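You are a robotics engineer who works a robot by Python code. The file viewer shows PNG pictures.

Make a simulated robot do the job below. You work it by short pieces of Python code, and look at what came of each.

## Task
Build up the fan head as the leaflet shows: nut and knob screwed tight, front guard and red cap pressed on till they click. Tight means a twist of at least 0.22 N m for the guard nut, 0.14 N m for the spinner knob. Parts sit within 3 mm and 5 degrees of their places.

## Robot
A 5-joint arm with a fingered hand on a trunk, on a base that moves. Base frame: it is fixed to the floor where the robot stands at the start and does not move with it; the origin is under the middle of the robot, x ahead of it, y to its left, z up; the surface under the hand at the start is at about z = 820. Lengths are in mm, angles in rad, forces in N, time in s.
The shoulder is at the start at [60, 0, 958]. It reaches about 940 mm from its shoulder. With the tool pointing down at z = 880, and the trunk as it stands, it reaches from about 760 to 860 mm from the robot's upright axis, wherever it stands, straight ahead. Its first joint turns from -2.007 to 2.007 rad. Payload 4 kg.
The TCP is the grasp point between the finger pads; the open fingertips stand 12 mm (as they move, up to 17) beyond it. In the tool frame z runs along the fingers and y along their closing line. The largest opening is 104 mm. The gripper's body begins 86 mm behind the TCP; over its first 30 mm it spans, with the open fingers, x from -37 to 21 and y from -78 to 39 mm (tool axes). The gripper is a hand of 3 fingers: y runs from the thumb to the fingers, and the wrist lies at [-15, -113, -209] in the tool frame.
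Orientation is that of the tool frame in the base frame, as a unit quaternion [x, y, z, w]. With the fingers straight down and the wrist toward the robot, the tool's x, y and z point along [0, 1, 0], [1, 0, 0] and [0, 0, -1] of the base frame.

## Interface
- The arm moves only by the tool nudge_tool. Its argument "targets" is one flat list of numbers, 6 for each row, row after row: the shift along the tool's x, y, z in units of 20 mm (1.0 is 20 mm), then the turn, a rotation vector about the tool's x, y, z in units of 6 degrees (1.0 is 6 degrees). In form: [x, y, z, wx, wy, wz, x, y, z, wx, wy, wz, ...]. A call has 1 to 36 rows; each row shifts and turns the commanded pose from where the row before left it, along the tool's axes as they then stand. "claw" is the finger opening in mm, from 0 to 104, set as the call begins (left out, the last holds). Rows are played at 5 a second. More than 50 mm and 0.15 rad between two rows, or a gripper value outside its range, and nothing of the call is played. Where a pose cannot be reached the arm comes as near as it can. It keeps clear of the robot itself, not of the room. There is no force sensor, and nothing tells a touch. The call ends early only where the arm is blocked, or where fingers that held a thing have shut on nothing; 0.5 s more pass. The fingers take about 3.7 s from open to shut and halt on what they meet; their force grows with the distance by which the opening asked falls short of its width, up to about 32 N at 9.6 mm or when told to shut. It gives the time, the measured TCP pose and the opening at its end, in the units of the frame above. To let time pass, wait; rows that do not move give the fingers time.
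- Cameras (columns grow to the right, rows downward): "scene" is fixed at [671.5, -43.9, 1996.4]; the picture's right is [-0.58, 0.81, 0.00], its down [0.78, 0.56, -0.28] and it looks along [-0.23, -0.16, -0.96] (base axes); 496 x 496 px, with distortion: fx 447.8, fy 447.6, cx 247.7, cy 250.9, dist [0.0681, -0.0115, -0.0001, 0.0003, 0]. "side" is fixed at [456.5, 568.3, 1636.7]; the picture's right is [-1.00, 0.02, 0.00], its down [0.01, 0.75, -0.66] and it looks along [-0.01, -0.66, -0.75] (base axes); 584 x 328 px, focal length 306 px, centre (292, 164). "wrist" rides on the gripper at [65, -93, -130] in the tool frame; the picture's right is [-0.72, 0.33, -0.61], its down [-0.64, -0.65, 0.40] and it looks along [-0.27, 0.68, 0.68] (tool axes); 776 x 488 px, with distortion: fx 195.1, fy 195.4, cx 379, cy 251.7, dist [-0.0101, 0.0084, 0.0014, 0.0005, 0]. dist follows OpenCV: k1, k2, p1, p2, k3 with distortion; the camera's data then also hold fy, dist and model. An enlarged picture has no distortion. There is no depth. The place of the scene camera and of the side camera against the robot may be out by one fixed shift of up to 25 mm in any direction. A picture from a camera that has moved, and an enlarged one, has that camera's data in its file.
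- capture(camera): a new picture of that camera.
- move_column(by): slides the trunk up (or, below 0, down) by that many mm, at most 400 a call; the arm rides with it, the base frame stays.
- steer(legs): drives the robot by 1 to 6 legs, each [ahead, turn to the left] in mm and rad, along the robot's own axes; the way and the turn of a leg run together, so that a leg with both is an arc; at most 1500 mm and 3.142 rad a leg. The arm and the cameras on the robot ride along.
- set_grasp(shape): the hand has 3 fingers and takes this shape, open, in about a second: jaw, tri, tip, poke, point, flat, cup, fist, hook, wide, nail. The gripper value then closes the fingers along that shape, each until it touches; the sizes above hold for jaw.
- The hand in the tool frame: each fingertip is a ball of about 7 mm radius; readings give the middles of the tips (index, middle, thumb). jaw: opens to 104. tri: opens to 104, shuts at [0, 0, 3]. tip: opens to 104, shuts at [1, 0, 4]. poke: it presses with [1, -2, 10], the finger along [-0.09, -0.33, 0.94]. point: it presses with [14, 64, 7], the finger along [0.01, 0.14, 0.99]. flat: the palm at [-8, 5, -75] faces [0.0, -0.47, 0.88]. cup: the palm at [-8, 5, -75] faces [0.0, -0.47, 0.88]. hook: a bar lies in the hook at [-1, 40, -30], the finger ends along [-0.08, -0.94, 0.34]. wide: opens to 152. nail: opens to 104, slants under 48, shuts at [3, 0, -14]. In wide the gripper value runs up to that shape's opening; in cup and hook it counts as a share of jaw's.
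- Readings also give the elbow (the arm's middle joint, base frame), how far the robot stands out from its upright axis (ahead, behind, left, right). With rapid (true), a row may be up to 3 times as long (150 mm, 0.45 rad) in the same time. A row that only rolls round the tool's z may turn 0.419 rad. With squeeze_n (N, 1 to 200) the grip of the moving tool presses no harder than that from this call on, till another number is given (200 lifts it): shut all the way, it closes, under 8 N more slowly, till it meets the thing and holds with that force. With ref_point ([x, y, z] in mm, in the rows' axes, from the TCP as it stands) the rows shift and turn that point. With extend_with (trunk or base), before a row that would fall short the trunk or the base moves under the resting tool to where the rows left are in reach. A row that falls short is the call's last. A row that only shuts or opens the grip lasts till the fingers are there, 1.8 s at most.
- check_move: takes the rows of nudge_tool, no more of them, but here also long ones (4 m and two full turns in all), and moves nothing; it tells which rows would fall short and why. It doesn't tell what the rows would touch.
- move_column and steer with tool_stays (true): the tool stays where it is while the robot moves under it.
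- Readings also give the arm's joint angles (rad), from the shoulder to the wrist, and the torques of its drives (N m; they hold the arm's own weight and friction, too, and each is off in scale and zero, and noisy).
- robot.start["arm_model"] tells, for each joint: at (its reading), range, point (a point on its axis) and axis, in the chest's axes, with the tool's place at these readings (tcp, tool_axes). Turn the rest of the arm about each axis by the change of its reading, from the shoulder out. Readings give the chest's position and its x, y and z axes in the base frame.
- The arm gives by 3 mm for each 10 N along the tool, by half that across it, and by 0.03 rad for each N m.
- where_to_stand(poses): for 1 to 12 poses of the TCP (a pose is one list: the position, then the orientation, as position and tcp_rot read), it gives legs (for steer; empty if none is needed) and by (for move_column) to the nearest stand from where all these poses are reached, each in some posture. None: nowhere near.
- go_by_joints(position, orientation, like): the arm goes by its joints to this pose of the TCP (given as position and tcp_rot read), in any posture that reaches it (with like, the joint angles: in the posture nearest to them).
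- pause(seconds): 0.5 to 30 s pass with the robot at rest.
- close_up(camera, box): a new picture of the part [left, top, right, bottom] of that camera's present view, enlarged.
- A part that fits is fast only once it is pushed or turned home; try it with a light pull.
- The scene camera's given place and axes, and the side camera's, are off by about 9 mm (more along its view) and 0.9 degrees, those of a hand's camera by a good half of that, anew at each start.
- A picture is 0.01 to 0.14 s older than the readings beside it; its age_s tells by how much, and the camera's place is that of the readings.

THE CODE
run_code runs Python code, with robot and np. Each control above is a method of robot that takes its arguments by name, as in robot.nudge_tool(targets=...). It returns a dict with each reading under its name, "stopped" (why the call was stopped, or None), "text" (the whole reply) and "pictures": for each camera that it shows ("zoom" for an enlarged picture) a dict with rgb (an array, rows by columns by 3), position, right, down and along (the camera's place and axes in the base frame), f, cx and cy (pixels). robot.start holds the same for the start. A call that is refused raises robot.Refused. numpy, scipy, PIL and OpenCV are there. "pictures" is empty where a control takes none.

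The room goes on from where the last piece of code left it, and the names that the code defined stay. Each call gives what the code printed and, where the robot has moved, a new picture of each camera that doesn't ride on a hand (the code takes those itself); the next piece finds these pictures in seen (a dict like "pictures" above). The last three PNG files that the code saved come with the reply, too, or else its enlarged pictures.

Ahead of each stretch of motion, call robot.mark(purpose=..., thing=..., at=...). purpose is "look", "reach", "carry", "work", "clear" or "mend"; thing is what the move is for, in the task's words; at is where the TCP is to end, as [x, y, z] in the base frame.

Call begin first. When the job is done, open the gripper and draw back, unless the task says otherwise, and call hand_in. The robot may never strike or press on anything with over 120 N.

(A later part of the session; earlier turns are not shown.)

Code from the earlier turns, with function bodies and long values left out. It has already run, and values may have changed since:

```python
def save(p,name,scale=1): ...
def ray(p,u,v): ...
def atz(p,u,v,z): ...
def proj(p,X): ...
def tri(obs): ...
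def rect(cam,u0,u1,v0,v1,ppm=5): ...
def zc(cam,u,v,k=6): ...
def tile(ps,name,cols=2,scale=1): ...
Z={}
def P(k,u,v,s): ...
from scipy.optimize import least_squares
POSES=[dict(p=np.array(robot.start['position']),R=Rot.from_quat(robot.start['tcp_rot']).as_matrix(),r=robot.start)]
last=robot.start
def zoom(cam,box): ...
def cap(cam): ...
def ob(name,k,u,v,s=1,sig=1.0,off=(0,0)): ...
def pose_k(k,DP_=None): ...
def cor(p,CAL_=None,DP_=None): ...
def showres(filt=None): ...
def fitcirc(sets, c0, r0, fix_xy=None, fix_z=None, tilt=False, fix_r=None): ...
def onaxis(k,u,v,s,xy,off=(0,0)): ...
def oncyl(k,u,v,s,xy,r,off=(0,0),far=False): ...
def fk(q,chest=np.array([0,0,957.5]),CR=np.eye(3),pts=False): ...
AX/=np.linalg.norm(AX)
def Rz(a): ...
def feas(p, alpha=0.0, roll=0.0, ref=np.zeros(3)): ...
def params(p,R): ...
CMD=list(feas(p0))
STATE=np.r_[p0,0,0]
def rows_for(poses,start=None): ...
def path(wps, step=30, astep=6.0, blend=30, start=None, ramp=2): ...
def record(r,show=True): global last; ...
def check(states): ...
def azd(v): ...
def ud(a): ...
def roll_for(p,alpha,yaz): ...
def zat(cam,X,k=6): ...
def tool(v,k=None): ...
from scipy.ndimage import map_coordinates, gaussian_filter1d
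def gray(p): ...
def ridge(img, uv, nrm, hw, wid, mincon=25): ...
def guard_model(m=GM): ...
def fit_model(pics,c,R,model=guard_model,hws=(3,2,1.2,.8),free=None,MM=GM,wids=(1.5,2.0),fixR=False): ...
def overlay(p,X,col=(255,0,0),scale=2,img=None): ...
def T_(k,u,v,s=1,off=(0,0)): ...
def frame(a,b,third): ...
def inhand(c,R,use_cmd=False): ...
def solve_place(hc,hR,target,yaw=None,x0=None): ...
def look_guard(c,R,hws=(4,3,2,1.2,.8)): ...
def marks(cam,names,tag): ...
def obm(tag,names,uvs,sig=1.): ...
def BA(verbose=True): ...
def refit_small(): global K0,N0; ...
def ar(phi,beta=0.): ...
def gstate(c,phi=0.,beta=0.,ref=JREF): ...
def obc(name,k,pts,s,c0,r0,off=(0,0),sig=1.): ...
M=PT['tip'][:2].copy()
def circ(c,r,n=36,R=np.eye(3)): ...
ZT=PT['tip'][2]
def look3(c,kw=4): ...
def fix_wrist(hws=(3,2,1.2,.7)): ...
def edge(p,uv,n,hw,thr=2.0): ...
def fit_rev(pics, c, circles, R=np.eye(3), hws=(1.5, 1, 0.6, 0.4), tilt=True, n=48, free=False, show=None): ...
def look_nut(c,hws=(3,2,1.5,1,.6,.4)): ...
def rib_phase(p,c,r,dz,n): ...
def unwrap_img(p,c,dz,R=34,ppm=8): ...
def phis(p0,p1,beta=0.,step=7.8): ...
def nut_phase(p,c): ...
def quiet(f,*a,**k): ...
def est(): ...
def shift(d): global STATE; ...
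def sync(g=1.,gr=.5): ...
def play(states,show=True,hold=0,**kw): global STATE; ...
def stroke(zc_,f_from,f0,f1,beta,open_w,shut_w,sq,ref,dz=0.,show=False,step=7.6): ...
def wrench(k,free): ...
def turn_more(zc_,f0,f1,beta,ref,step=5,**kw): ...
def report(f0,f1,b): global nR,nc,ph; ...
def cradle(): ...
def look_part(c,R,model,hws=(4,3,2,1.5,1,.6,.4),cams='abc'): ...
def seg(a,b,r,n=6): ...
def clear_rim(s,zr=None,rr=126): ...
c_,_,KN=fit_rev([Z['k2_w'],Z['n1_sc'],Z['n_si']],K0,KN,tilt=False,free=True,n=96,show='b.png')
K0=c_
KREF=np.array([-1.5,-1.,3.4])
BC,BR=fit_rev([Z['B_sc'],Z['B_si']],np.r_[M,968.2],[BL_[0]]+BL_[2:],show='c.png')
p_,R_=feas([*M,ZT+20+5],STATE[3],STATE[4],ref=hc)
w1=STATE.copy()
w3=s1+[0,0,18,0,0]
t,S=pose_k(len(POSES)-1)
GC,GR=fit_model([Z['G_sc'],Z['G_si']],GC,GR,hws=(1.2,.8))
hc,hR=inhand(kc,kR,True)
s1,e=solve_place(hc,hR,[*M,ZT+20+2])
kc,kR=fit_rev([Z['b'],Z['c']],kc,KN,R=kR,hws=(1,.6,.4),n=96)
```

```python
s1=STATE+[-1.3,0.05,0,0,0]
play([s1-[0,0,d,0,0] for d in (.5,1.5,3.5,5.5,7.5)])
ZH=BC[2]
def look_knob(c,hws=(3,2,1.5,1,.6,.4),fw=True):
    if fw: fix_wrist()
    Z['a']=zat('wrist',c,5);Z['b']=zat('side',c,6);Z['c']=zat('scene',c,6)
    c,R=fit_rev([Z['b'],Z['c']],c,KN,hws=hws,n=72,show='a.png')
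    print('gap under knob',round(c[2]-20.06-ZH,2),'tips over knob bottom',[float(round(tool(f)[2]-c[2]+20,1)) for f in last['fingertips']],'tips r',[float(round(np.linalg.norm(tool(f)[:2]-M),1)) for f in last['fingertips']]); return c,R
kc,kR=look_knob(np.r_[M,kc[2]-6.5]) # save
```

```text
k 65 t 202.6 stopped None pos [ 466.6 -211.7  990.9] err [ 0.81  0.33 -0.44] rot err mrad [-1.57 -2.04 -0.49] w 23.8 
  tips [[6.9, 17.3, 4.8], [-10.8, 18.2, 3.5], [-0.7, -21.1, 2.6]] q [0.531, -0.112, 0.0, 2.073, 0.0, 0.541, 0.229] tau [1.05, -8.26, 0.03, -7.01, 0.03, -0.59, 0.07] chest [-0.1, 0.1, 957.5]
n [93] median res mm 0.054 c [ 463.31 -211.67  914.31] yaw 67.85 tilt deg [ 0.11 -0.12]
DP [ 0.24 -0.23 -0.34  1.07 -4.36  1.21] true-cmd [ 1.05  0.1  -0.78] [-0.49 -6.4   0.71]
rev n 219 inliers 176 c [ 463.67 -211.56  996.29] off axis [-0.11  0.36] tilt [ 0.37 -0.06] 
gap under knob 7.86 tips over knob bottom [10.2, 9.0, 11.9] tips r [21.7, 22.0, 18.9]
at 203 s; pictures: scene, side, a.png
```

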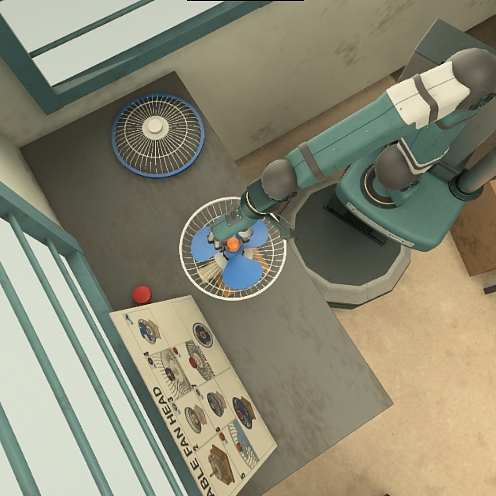

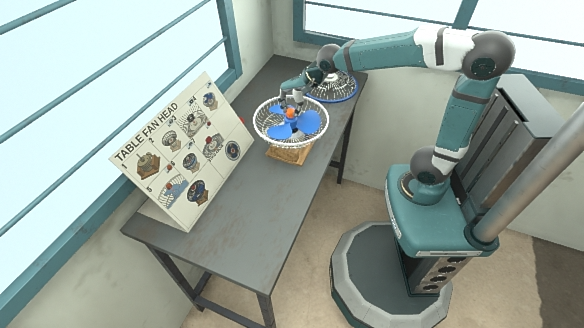

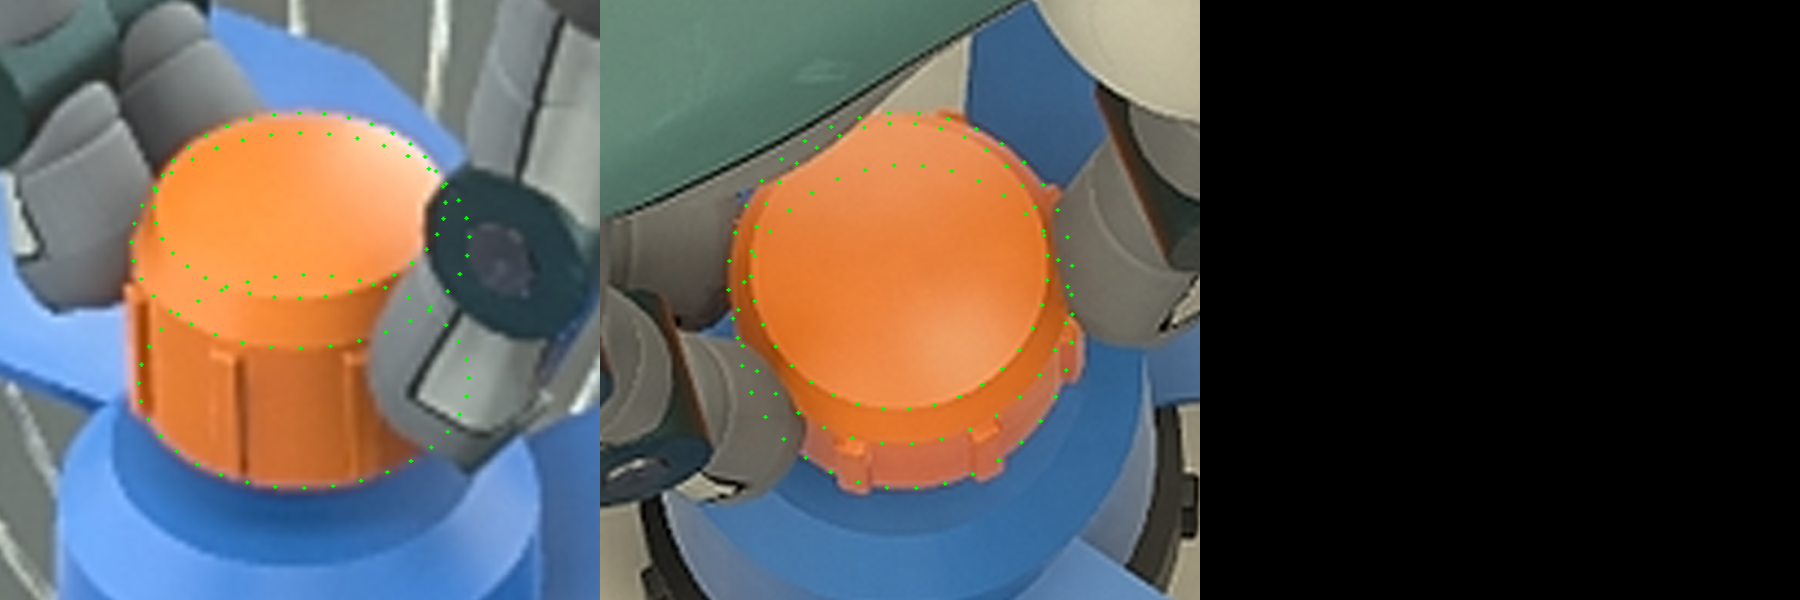

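```python
play([STATE-[0,0.2,d,0,0] for d in (1.5,3,4)])
kc,kR=look_knob(np.r_[M,kc[2]-3]) # save
```

```text
k 66 t 203.3 stopped None pos [ 466.  -211.9  989.1] err [0.21 0.33 1.76] rot err mrad [-1.57 -2.04 -0.12] w 23.8 
  tips [[6.9, 17.3, 4.8], [-10.8, 18.2, 3.5], [-0.2, -19.6, 3.7]] q [0.531, -0.108, 0.0, 2.079, 0.0, 0.531, 0.229] tau [0.22, -7.02, 0.27, -6.22, 0.04, -0.32, 0.05] chest [-0.1, 0.1, 957.5]
n [93] median res mm 0.058 c [ 464.32 -211.95  914.77] yaw 68.07 tilt deg [ 0.07 -0.  ]
DP [-0.71 -0.1  -0.8   3.11 -3.63 -2.69] true-cmd [-0.5   0.23  0.96] [ 1.54 -5.66 -2.81]
rev n 216 inliers 175 c [ 463.95 -212.02  993.61] off axis [ 0.17 -0.1 ] tilt [-0.18 -0.15] 
gap under knob 5.19 tips over knob bottom [10.6, 9.4, 11.3] tips r [20.3, 21.4, 18.5]
at 203 s; pictures: scene, side, a.png
```

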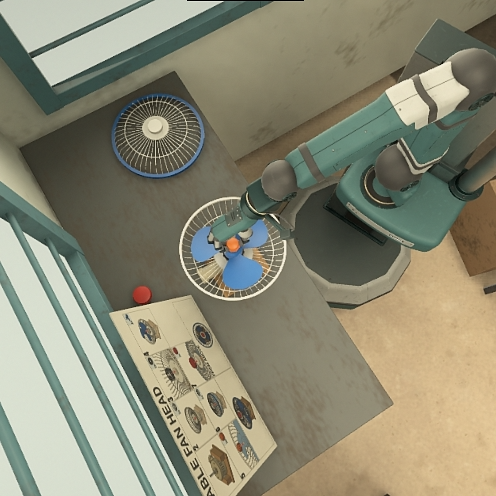

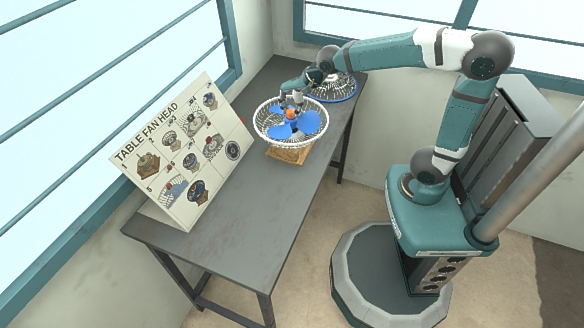

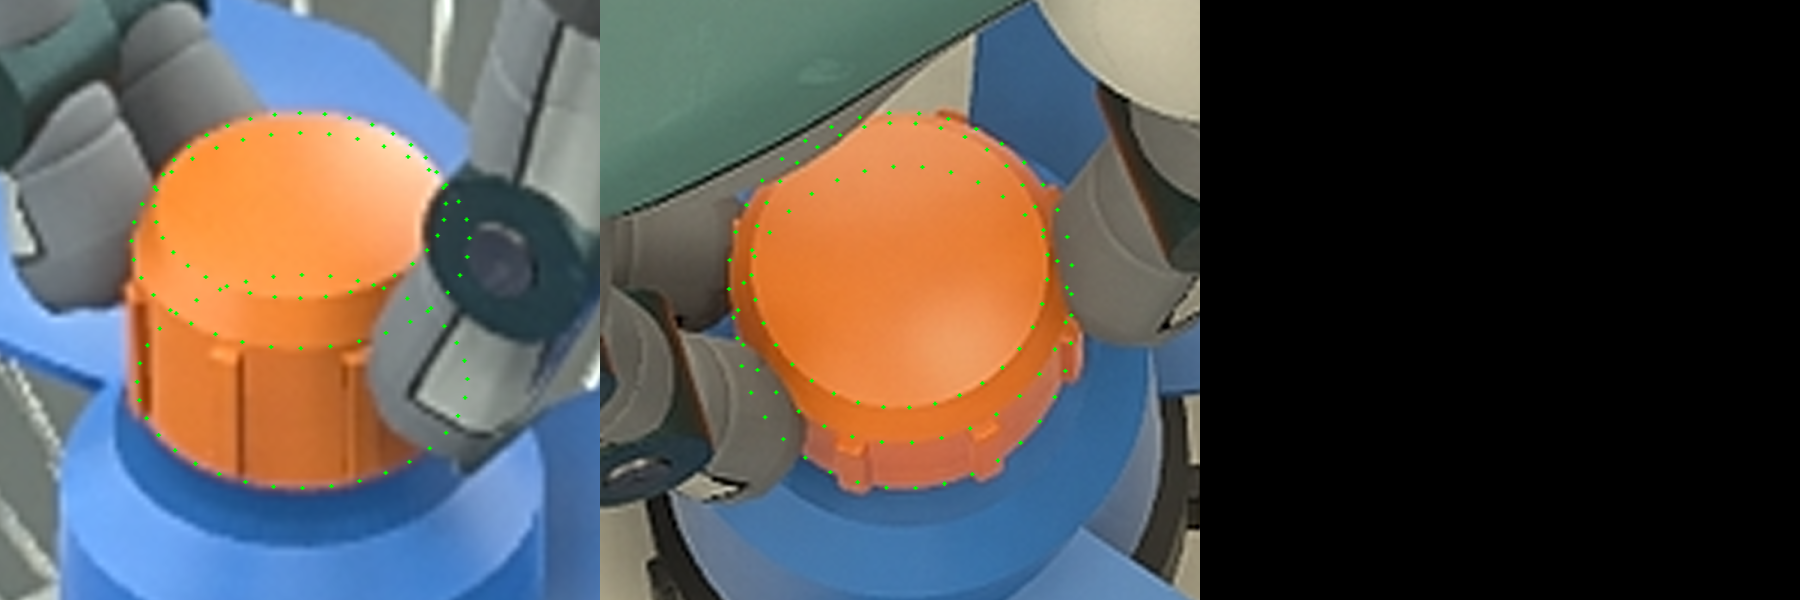

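```python
def phibeta():
    s=least_squares(lambda x:np.array(ar(*x)[:2])-STATE[3:],[0,0]); return s.x
def orange(p):
    f=p['rgb'].astype(float); return np.clip((f[:,:,0]-f[:,:,2])/(f.sum(2)+1),0.1,.25)
def knob_phase(p,c):
    q=cor(p); out=0; O=orange(p)
    for aa,dz in ((np.arange(-55,130,.5),-18.5),(np.arange(125,310,.5),-6.5)):
        X=np.array(c)+np.array([ud(x)*15.8 for x in aa])+[0,0,dz]; uv=proj(q,X); v=map_coordinates(O,[uv[:,1],uv[:,0]],order=1)
        v=v-gaussian_filter1d(v,40); out=out+(v*np.hanning(len(v))**.5*np.exp(1j*8*np.radians(aa))).sum()
    return round(float(np.degrees(np.angle(out))/8%45),1)
kph=knob_phase(Z['c'],kc); print(kph); prev=[unwrap_img(Z[k],kc,-5.5,24,12) for k in 'abc']
f0,b0=phibeta(); t,S=pose_k(len(POSES)-1); ref=S.T@(np.r_[M,t[2]-3.6]-t); c0=CMD[0]+CMD[1]@ref; print(f0,b0,ref,c0)
robot.mark(purpose='work',thing='spinner knob',at=[float(M[0]),float(M[1]),983.])
play([gstate(c0+[0,0,.3],f,b0,ref) for f in phis(f0,34,b0,6.5)])
kc,kR=look_knob(kc,hws=(1.5,1,.6,.4)); p2=knob_phase(Z['c'],kc); print('turned',(kph-p2)%45,'of',ar(f0,b0)[2]-ar(34,b0)[2]); kph=p2
cur=[unwrap_img(Z[k],kc,-5.5,24,12) for k in 'abc']; tile(prev+cur,'b.png',3) # save
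```

```text
21.3
7.655887587524748 1.1787014859704836 [-1.41 -1.13  3.46] [ 464.26 -212.16  983.75]
k 67 t 205.2 stopped None pos [ 464.2 -214.8  987.2] err [ 0.23 -1.25 -0.48] rot err mrad [-5.93  1.05  2.95] w 22.8 
  tips [[6.9, 17.3, 4.8], [-11.2, 16.9, 3.9], [1.4, -20.7, 2.6]] q [0.567, -0.218, 0.0, 2.307, 0.0, 0.22, 0.852] tau [1.84, -5.61, 0.13, -5.74, 0.03, 0.11, -0.06] chest [0.2, 0.2, 957.5]
n [85] median res mm 0.047 c [ 463.79 -212.36  914.69] yaw 67.97 tilt deg [-0.04 -0.02]
DP [-0.03  0.34 -0.74  2.75 -1.71 -0.91] true-cmd [ 0.2  -0.91 -1.22] [-3.18 -0.66  2.03]
rev n 223 inliers 173 c [ 463.9  -212.01  993.49] off axis [ 0.12 -0.09] tilt [-0.37  0.1 ] 
gap under knob 5.06 tips over knob bottom [12.5, 3.2, 12.0] tips r [21.3, 20.7, 18.3]
turned 29.000000000000004 of 26.911814110325103
at 205 s; pictures: scene, side, a.png, b.png
```

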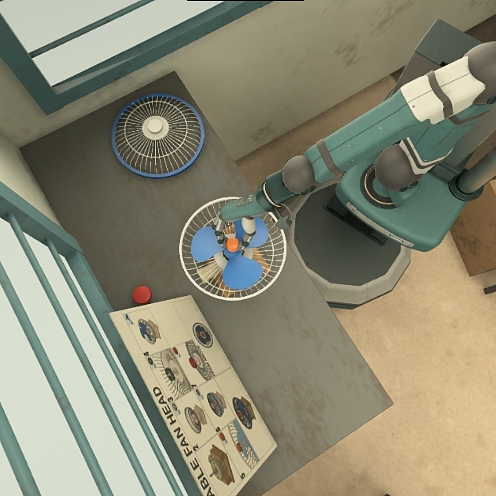

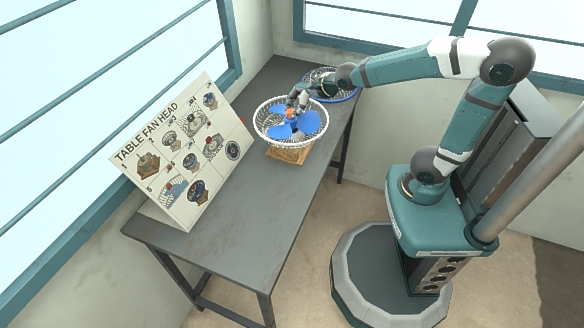

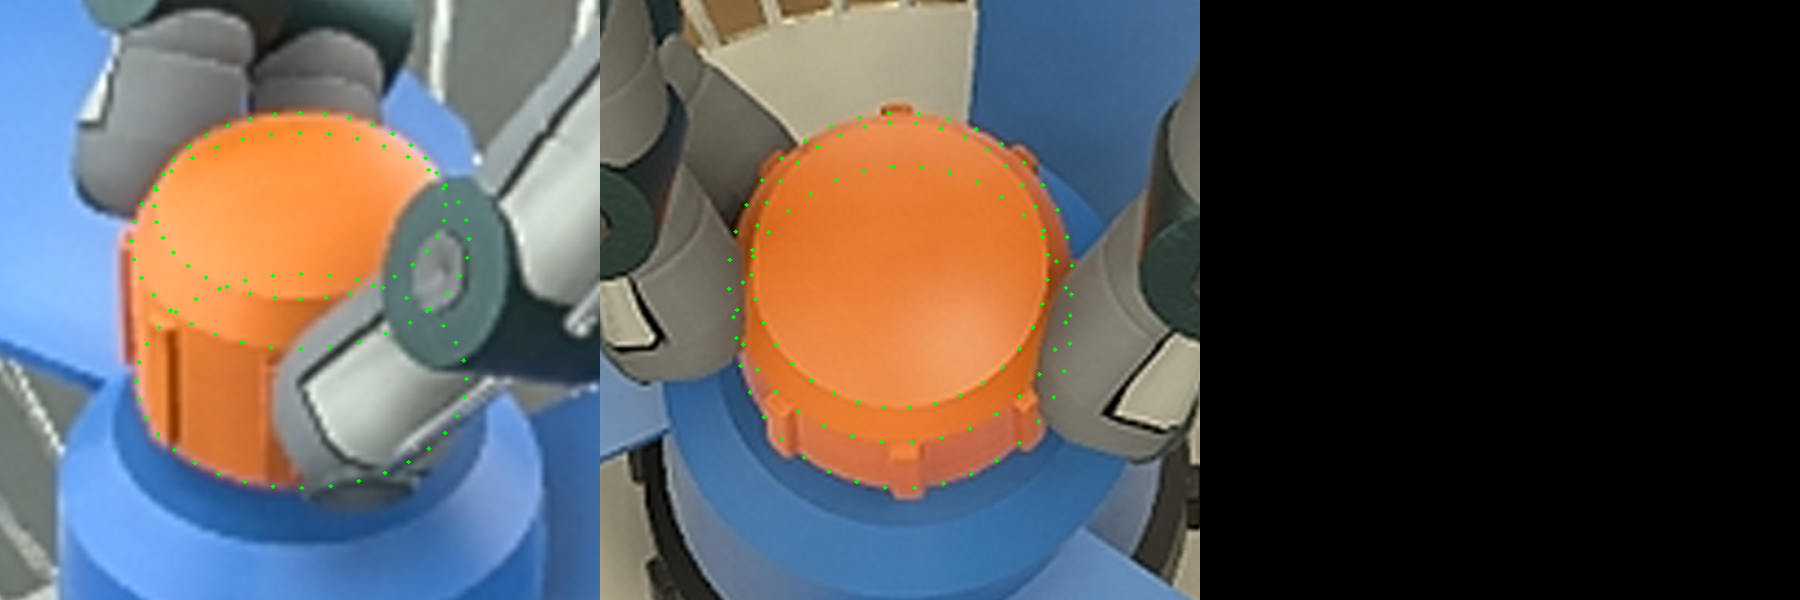

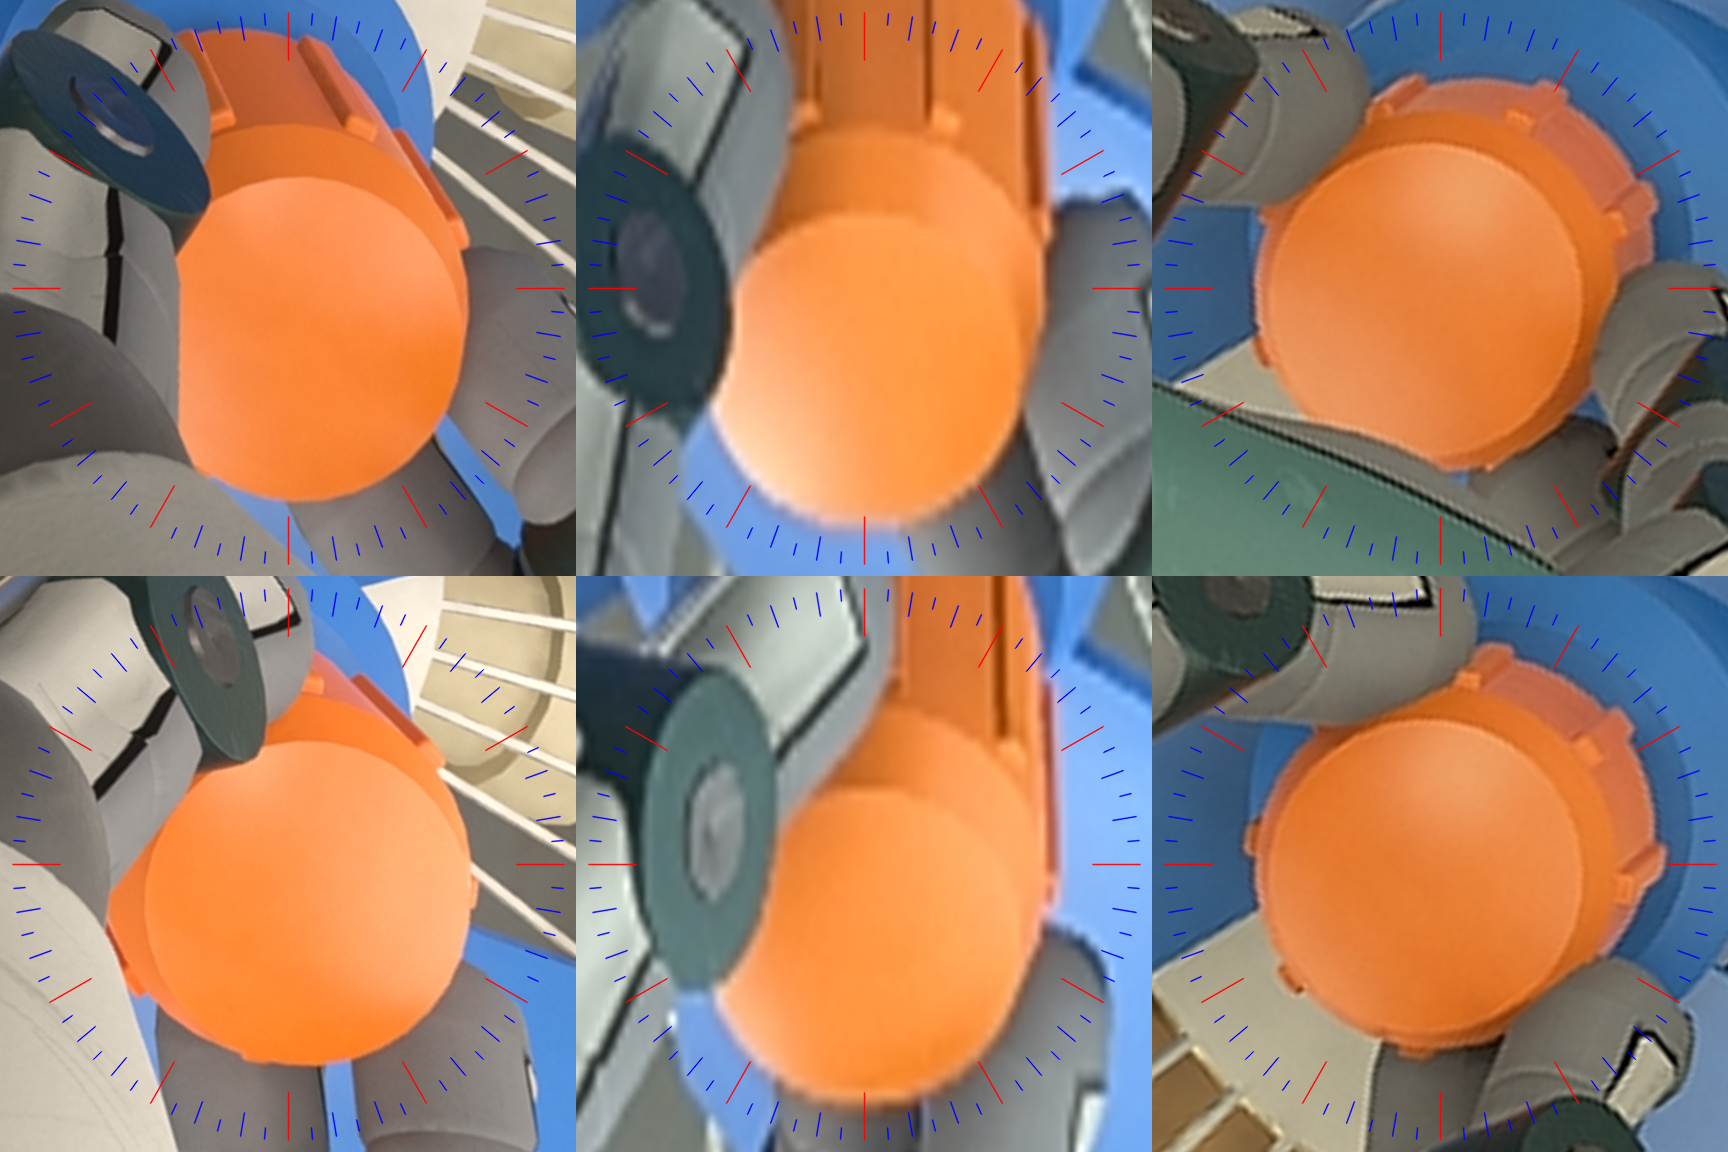

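```python
KREF=np.array([-1.5,-1.3,3.4]); ff=34
def kstroke(h,b,f,sq=8,shut=21):
    global ff,kc,kR,kph
    ok=stroke(kc[2]-20+h,ff,-f,f,b,40,shut,sq,KREF,dz=.3); ff=f; exp=-2*ar(f,b)[2]
    kc,kR=quiet(look_knob,kc-[0,0,.3],hws=(1.5,1,.6,.4)); p2=knob_phase(Z['c'],kc); d=exp+15-(exp+15-(kph-p2))%45; kph=p2
    print('  turned',round(d,1),'of',round(exp,1),'phase',kph,'off',kc[:2]-M,last['joint torques'],last['time'],last['width'])
    return ok and d>exp-12
check([gstate(np.r_[M,984],f,6,KREF) for f in list(phis(34,-38,6))+list(phis(-38,38,6))])
for i in range(2):
    if not kstroke(11,6,38): break
# save
```

```text
33 rows: every row is in reach
fingertips at the last pose, as now bent (base frame): [[474.0, -227.0, 986.0], [461.0, -230.0, 975.0], [460.0, -192.0, 987.0]]
  drift [ 0.06  0.12 -0.34]
gap under knob 4.82 tips over knob bottom [13.0, 3.3, 14.2] tips r [17.7, 19.5, 22.0]
  turned 75.5 of 85.4 phase 6.8 off [ 0.13 -0.1 ] [1.52, -6.58, 0.17, -6.39, 0.02, -0.48, 0.0] 214.7 22.7
  drift [ 0.39  0.01 -0.17]
gap under knob 4.62 tips over knob bottom [12.6, 2.2, 13.9] tips r [20.4, 20.1, 20.4]
  turned 73.2 of 85.4 phase 23.6 off [ 0.15 -0.06] [2.78, -7.09, 0.02, -6.9, 0.01, -0.43, 0.08] 224.3 23.9
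at 224 s; pictures: scene, side, a.png
```

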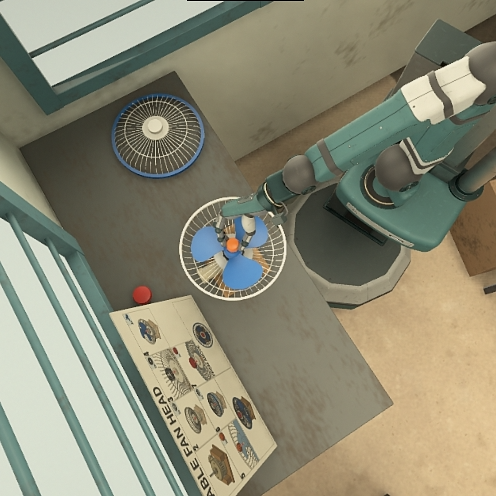

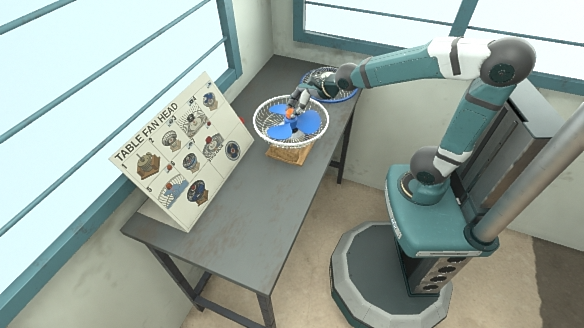

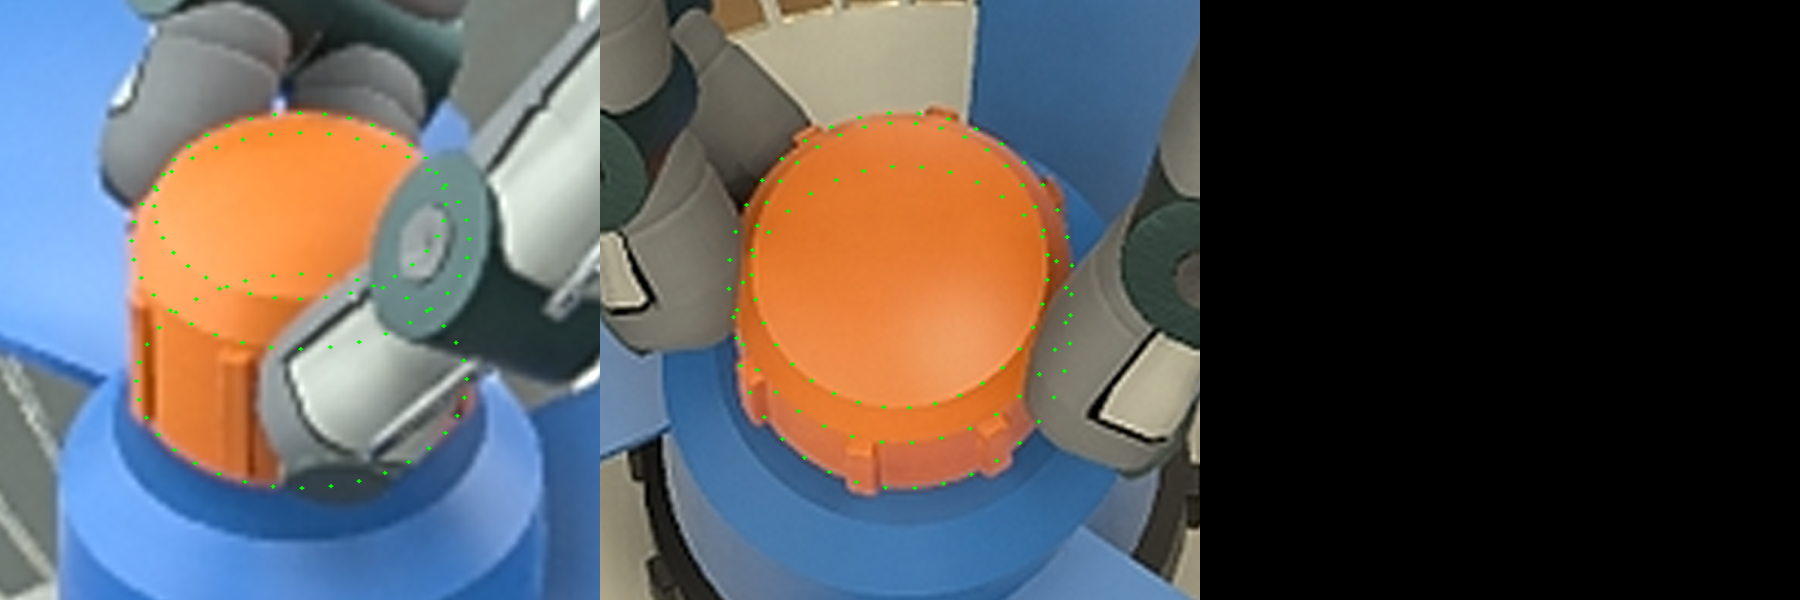

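```python
AL=np.degrees(np.arctan2(AX[1],AX[2]))
def vref(d=35.):
    # tool point that lies on the knob's axis at the height of the two fingertips
    f=np.array([-2.3,(d-1.5)/2,4.]); out=np.array([0,AX[2],-AX[1]]); return f-out*18.8
def vstate(z,roll,d=35.):
    p,R=feas([*M,z],AL,roll,ref=vref(d)); return np.r_[p,AL,roll]
kb=kc[2]-20; zf=4.7
print(vref(),vstate(kb+zf,0))
def ease(a,b,step):
    n=int(np.ceil(abs(b-a)/step))+1; v=np.ones(n);v[0]=v[-1]=.5; return a+(b-a)*np.cumsum(v)/v.sum()
def transition(r1,n=30):
    # thumb swings up over the knob while the wrist rolls back
    s0=STATE.copy(); p,R=feas(s0[:3],s0[3],s0[4]); FM=np.array([-2.3,26,4.]); out=[]
    h0=(p+R@FM)[2]; v=np.ones(n);v[0]=v[-1]=.5; u=np.cumsum(v)/v.sum()
    for x in u:
        w_=min(1,x/.45); w_=w_*w_*(3-2*w_); al=s0[3]+(AL-s0[3])*w_; ro=s0[4]+(r1-s0[4])*(x-.04*w_)/.96
        ref=KREF+(vref()-KREF)*w_; z=(p+R@KREF)[2]*(1-w_)+(kb+zf)*w_+5*min(1,x/.1,(1-x)/.08)
        q,_=feas([*M,z],al,ro,ref=ref); out.append(np.r_[q,al,ro])
    return np.array(out)
st=transition(-165,32); rows=rows_for([feas(s[:3],s[3],s[4]) for s in st]);print(np.linalg.norm(rows[:,3:],axis=1)*6)
TIPS=np.array([[6.3,26,4],[-11,26,4],[0,-27,3.3]])
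for s in st[::2].tolist()+[st[-1]]:
    p,R=feas(np.array(s[:3]),s[3],s[4]); X=p+TIPS@R.T; print(np.round(s[3:]),np.linalg.norm(X[:,:2]-M,axis=1),X[:,2]-kb)
check(st)
check(list(st[3::4])+[vstate(kb+zf,r) for r in np.linspace(-165,165,23)[1:]])
```

```text
[-2.3   1.74 15.31] [ 471.74 -213.75  991.02   37.      0.  ]
[3.77 7.48 7.6  7.82 8.08 8.32 8.49 8.58 8.58 8.51 8.37 8.2  8.06 8.03 8.14 8.13 8.08 8.02 7.95 7.87 7.78 7.69 7.6  7.5  7.4  7.31 7.22 7.13 7.05 6.97 6.91
 3.43]
[-9. 54.] [28.31 27.75 25.59] [13.72  3.61 14.62]
[-6. 40.] [28.01 28.29 25.92] [17.4   9.93 16.81]
[ 2. 26.] [27.75 28.14 26.1 ] [16.5  12.1  19.85]
[11. 13.] [27.6  27.86 25.35] [13.18 11.48 24.2 ]
[21.  0.] [27.5  27.7  23.02] [ 9.42  9.4  29.29]
[ 30. -13.] [27.46 27.64 19.57] [ 6.24  6.72 33.56]
[ 36. -27.] [27.52 27.6  16.64] [ 4.45  4.64 36.05]
[ 37. -42.] [27.56 27.59 15.89] [ 4.13  4.13 36.59]
[ 37. -57.] [27.56 27.59 15.89] [ 4.13  4.13 36.59]
[ 37. -71.] [27.56 27.59 15.89] [ 4.13  4.13 36.59]
[ 37. -86.] [27.56 27.59 15.89] [ 4.13  4.13 36.59]
[  37. -101.] [27.56 27.59 15.89] [ 4.13  4.13 36.59]
[  37. -116.] [27.56 27.59 15.89] [ 4.13  4.13 36.59]
[  37. -131.] [27.56 27.59 15.89] [ 4.13  4.13 36.59]
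[  37. -146.] [27.56 27.59 15.89] [ 4.13  4.13 36.59]
[  37. -161.] [27.56 27.59 15.89] [ 0.14  0.14 32.6 ]
[  37. -165.] [27.56 27.59 15.89] [-0.87 -0.87 31.59]
32 rows: every row is in reach
fingertips at the last pose, as now bent (base frame): [[443.0, -204.0, 978.0], [453.0, -190.0, 978.0], [470.0, -219.0, 1002.0]]
30 rows: every row is in reach
fingertips at the last pose, as now bent (base frame): [[442.0, -214.0, 977.0], [444.0, -197.0, 977.0], [473.0, -215.0, 1001.0]]
at 224 s; pictures: scene, side
```

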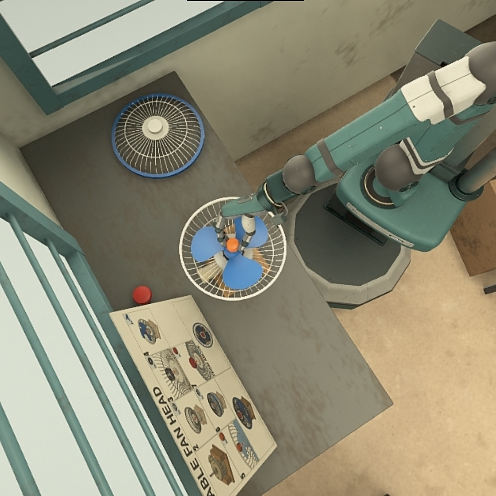

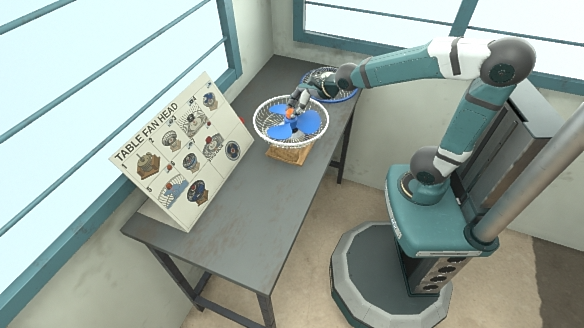

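```python
st=transition(-165,33)
play(st,hold=1,claw=38); print(sync(.8,.3))
Z['c']=zat('scene',kc,6);Z['b']=zat('side',kc,6);Z['a']=zat('wrist',kc,5); prev=[unwrap_img(Z[k],kc,-5.5,24,12) for k in 'abc']
play([vstate(kb+zf,r) for r in ease(-165,-145,8)],hold=1,claw=14,squeeze_n=8)
kc2,kR=look_knob(kc,hws=(1.5,1,.6,.4))
cur=[unwrap_img(Z[k],kc,-5.5,24,12) for k in 'abc']; tile(prev+cur,'b.png',3); save(Z['b'],'c.png',2)
```

```text
k 72 t 232.2 stopped None pos [ 455.4 -208.9  992.9] err [-0.89 -0.22  1.88] rot err mrad [-1.2  -1.56 -1.07] w 37.7 
  tips [[6.2, 26.4, 4.3], [-11.1, 26.0, 2.8], [-0.1, -27.7, 2.3]] q [0.431, 0.082, 0.0, 1.778, 0.0, 1.279, -2.878] tau [0.68, -10.4, -0.02, -7.08, 0.05, 0.15, 0.07] chest [-0.1, 0.1, 957.5]
[-0.64  0.17  1.19]
k 73 t 234.3 stopped None pos [ 457.5 -206.   992.8] err [-0.21  0.47  1.78] rot err mrad [-2.17 -5.2   0.49] w 18.9 
  tips [[6.0, 13.9, 2.8], [-10.6, 16.2, 2.9], [-1.3, -16.3, 2.5]] q [0.405, 0.11, 0.0, 1.744, 0.0, 1.283, -2.529] tau [0.62, -9.47, 0.11, -5.79, 0.03, 0.04, 0.04] chest [-0.4, 0.3, 957.5]
n [95] median res mm 0.051 c [ 461.95 -212.29  913.57] yaw 67.88 tilt deg [0.14 0.08]
DP [ 1.53  0.11  0.39  4.52 -4.97  0.58] true-cmd [1.32 0.58 2.16] [  2.34 -10.17   1.06]
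rev n 229 inliers 179 c [ 463.93 -212.06  992.81] off axis [ 0.14 -0.14] tilt [-0.09 -0.39] 
gap under knob 4.38 tips over knob bottom [9.7, 8.4, 28.3] tips r [18.3, 21.2, 6.9]
at 234 s; pictures: scene, side, a.png, b.png, c.png
```

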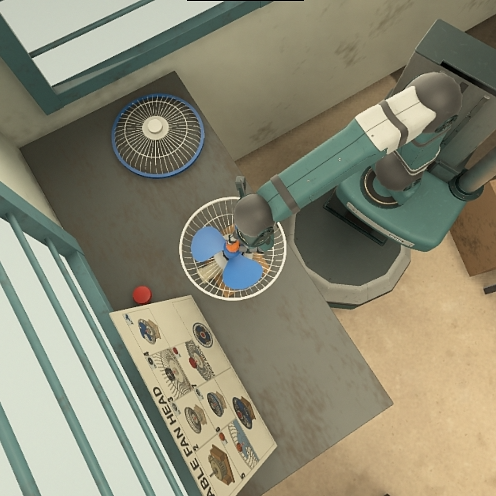

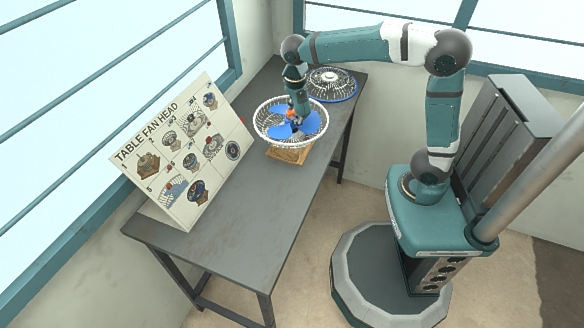

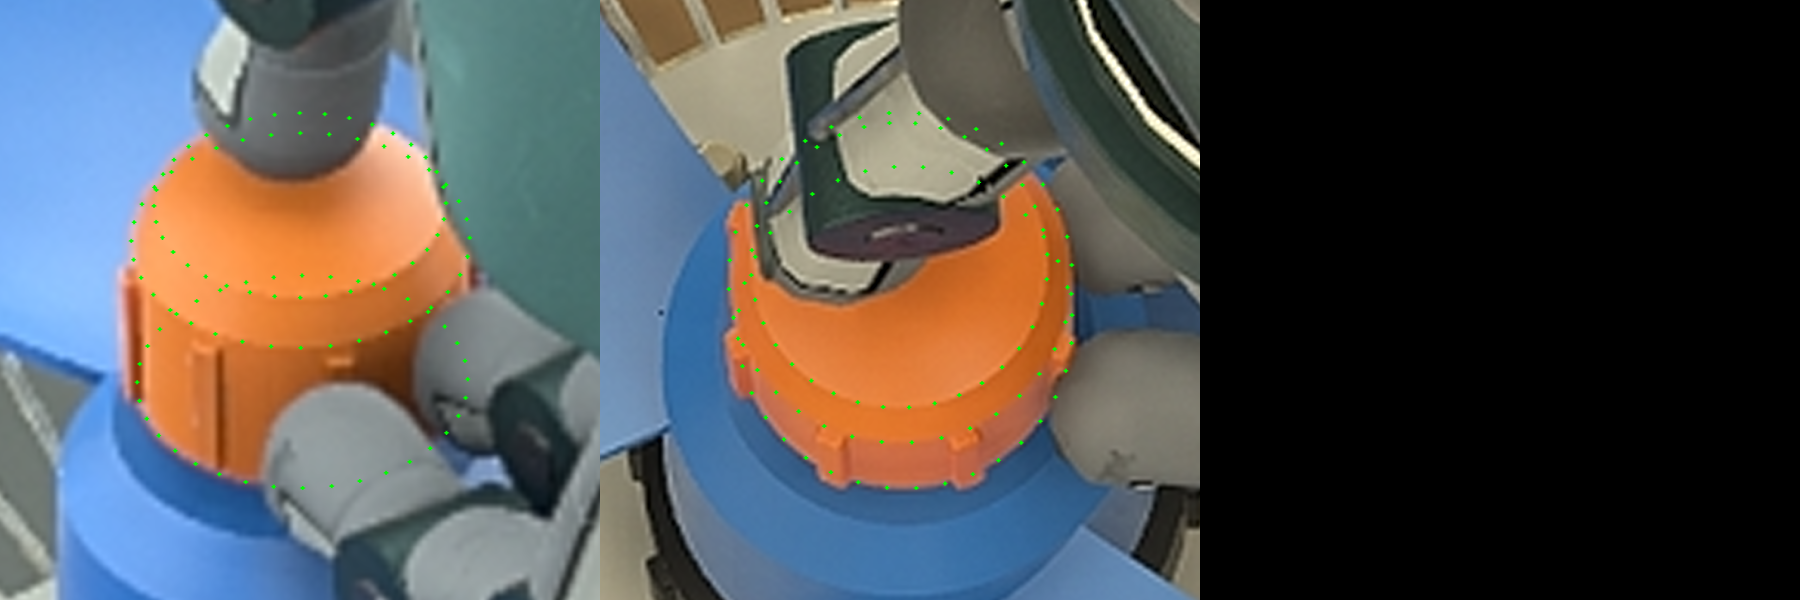

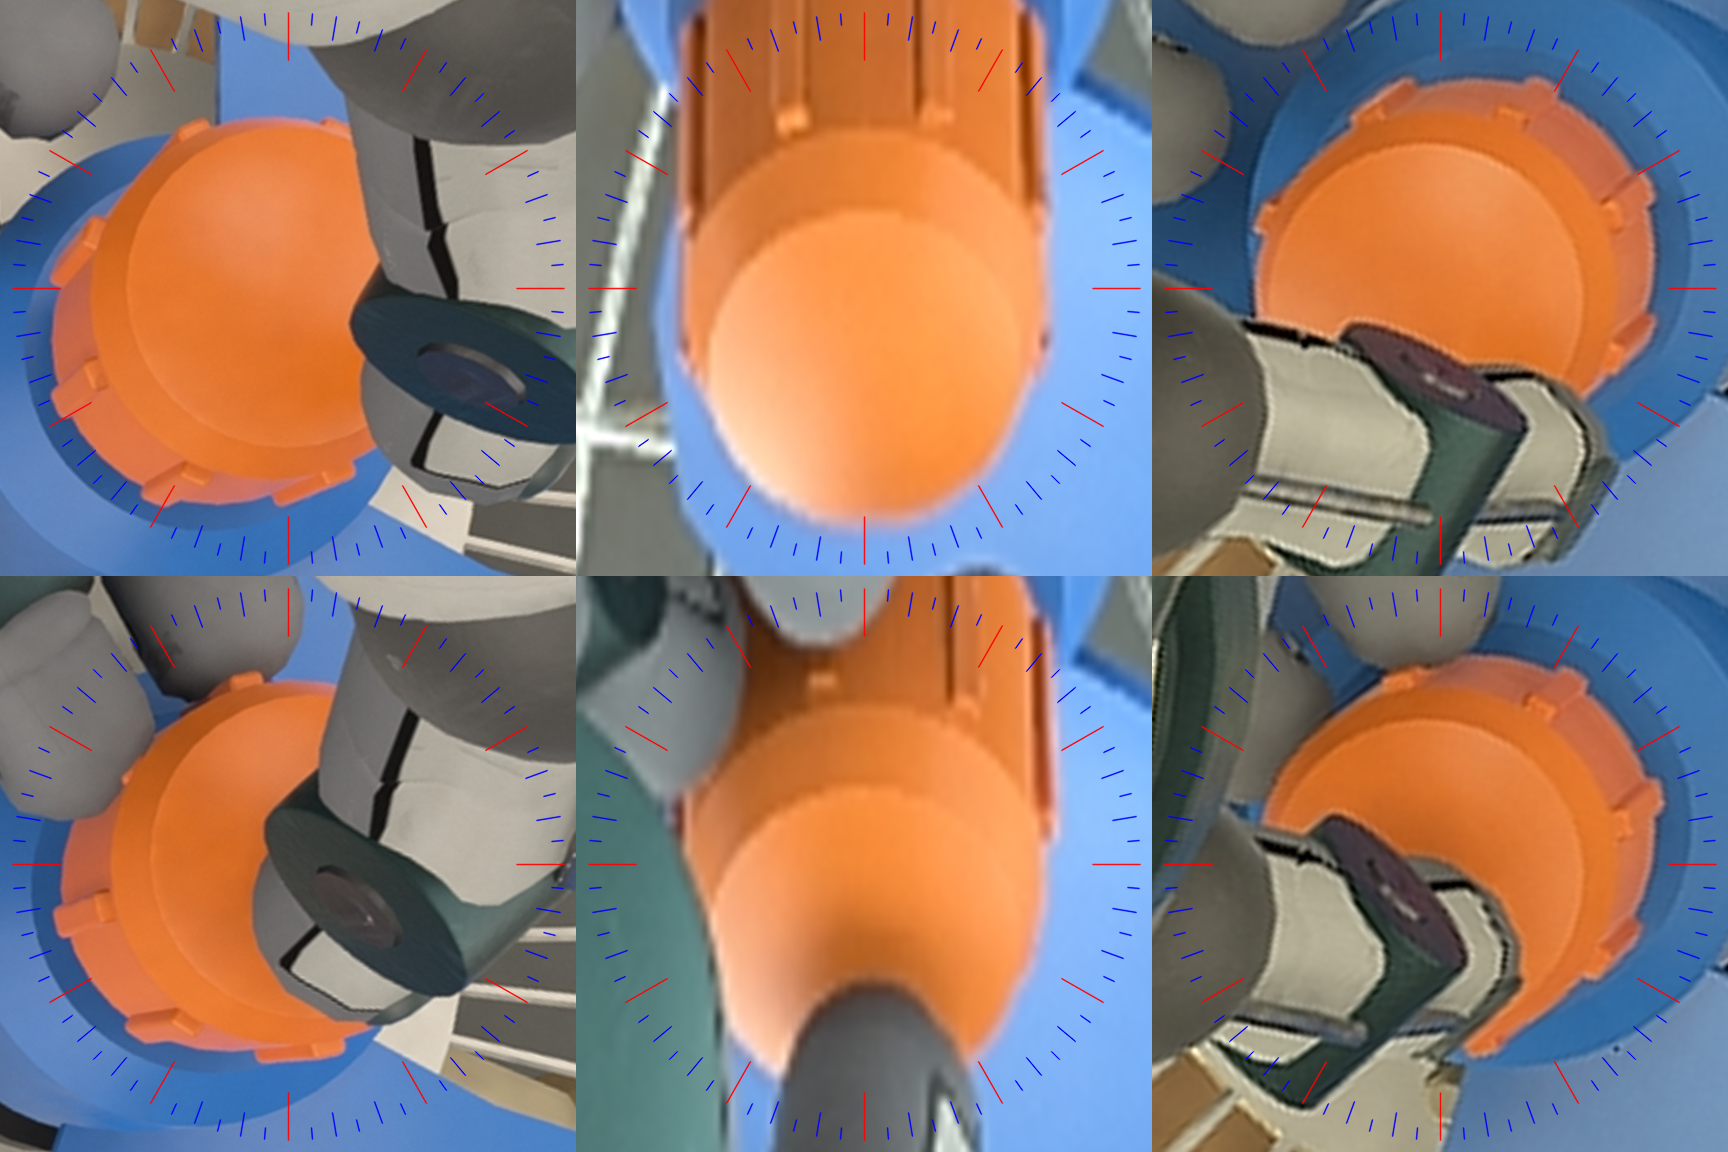

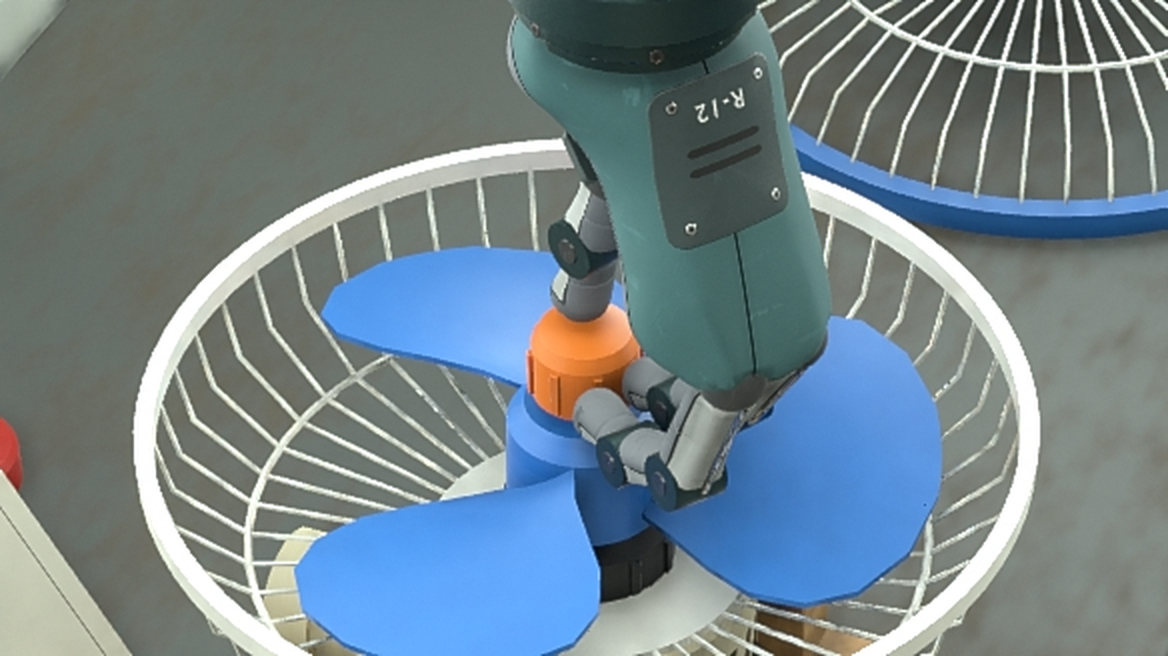

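```python
kc=kc2; kph=knob_phase(Z['c'],kc); print(kph)
def spin(r0,r1,z0,step=8.4,**kw):
    return play([vstate(z0-1.15*(r-r0)/360,r) for r in ease(r0,r1,step)],**kw)
spin(-145,-90,kb+zf+.3)
kc,kR=look_knob(kc-[0,0,.2],hws=(1.5,1,.6,.4)); print(knob_phase(Z['c'],kc))
prev=cur; cur=[unwrap_img(Z[k],kc,-5.5,24,12) for k in 'abc']; tile(prev+cur,'b.png',3) # save
```

```text
13.1
k 74 t 236.3 stopped None pos [ 465.6 -201.6  992.9] err [0.98 2.2  1.75] rot err mrad [0.98 0.02 2.41] w 17.6 
  tips [[6.0, 13.0, 3.3], [-10.6, 16.2, 2.9], [-1.4, -15.0, 2.9]] q [0.386, 0.23, 0.0, 1.59, 0.0, 1.321, -1.569] tau [1.57, -11.55, 0.12, -5.47, 0.02, 0.4, 0.14] chest [-0.0, 0.3, 957.5]
n [91] median res mm 0.055 c [ 462.05 -211.73  913.02] yaw 67.86 tilt deg [0.22 0.25]
DP [ 1.32 -0.69  1.03  7.57 -6.31  0.97] true-cmd [2.3  1.51 2.78] [ 8.54 -6.3   3.38]
rev n 86 inliers 61 c [ 463.93 -213.2   991.71] off axis [ 0.14 -1.28] tilt [ 0.32 -0.36] 
gap under knob 3.28 tips over knob bottom [11.8, 10.3, 28.8] tips r [19.8, 23.6, 3.8]
14.9
at 236 s; pictures: scene, side, a.png, b.png
```

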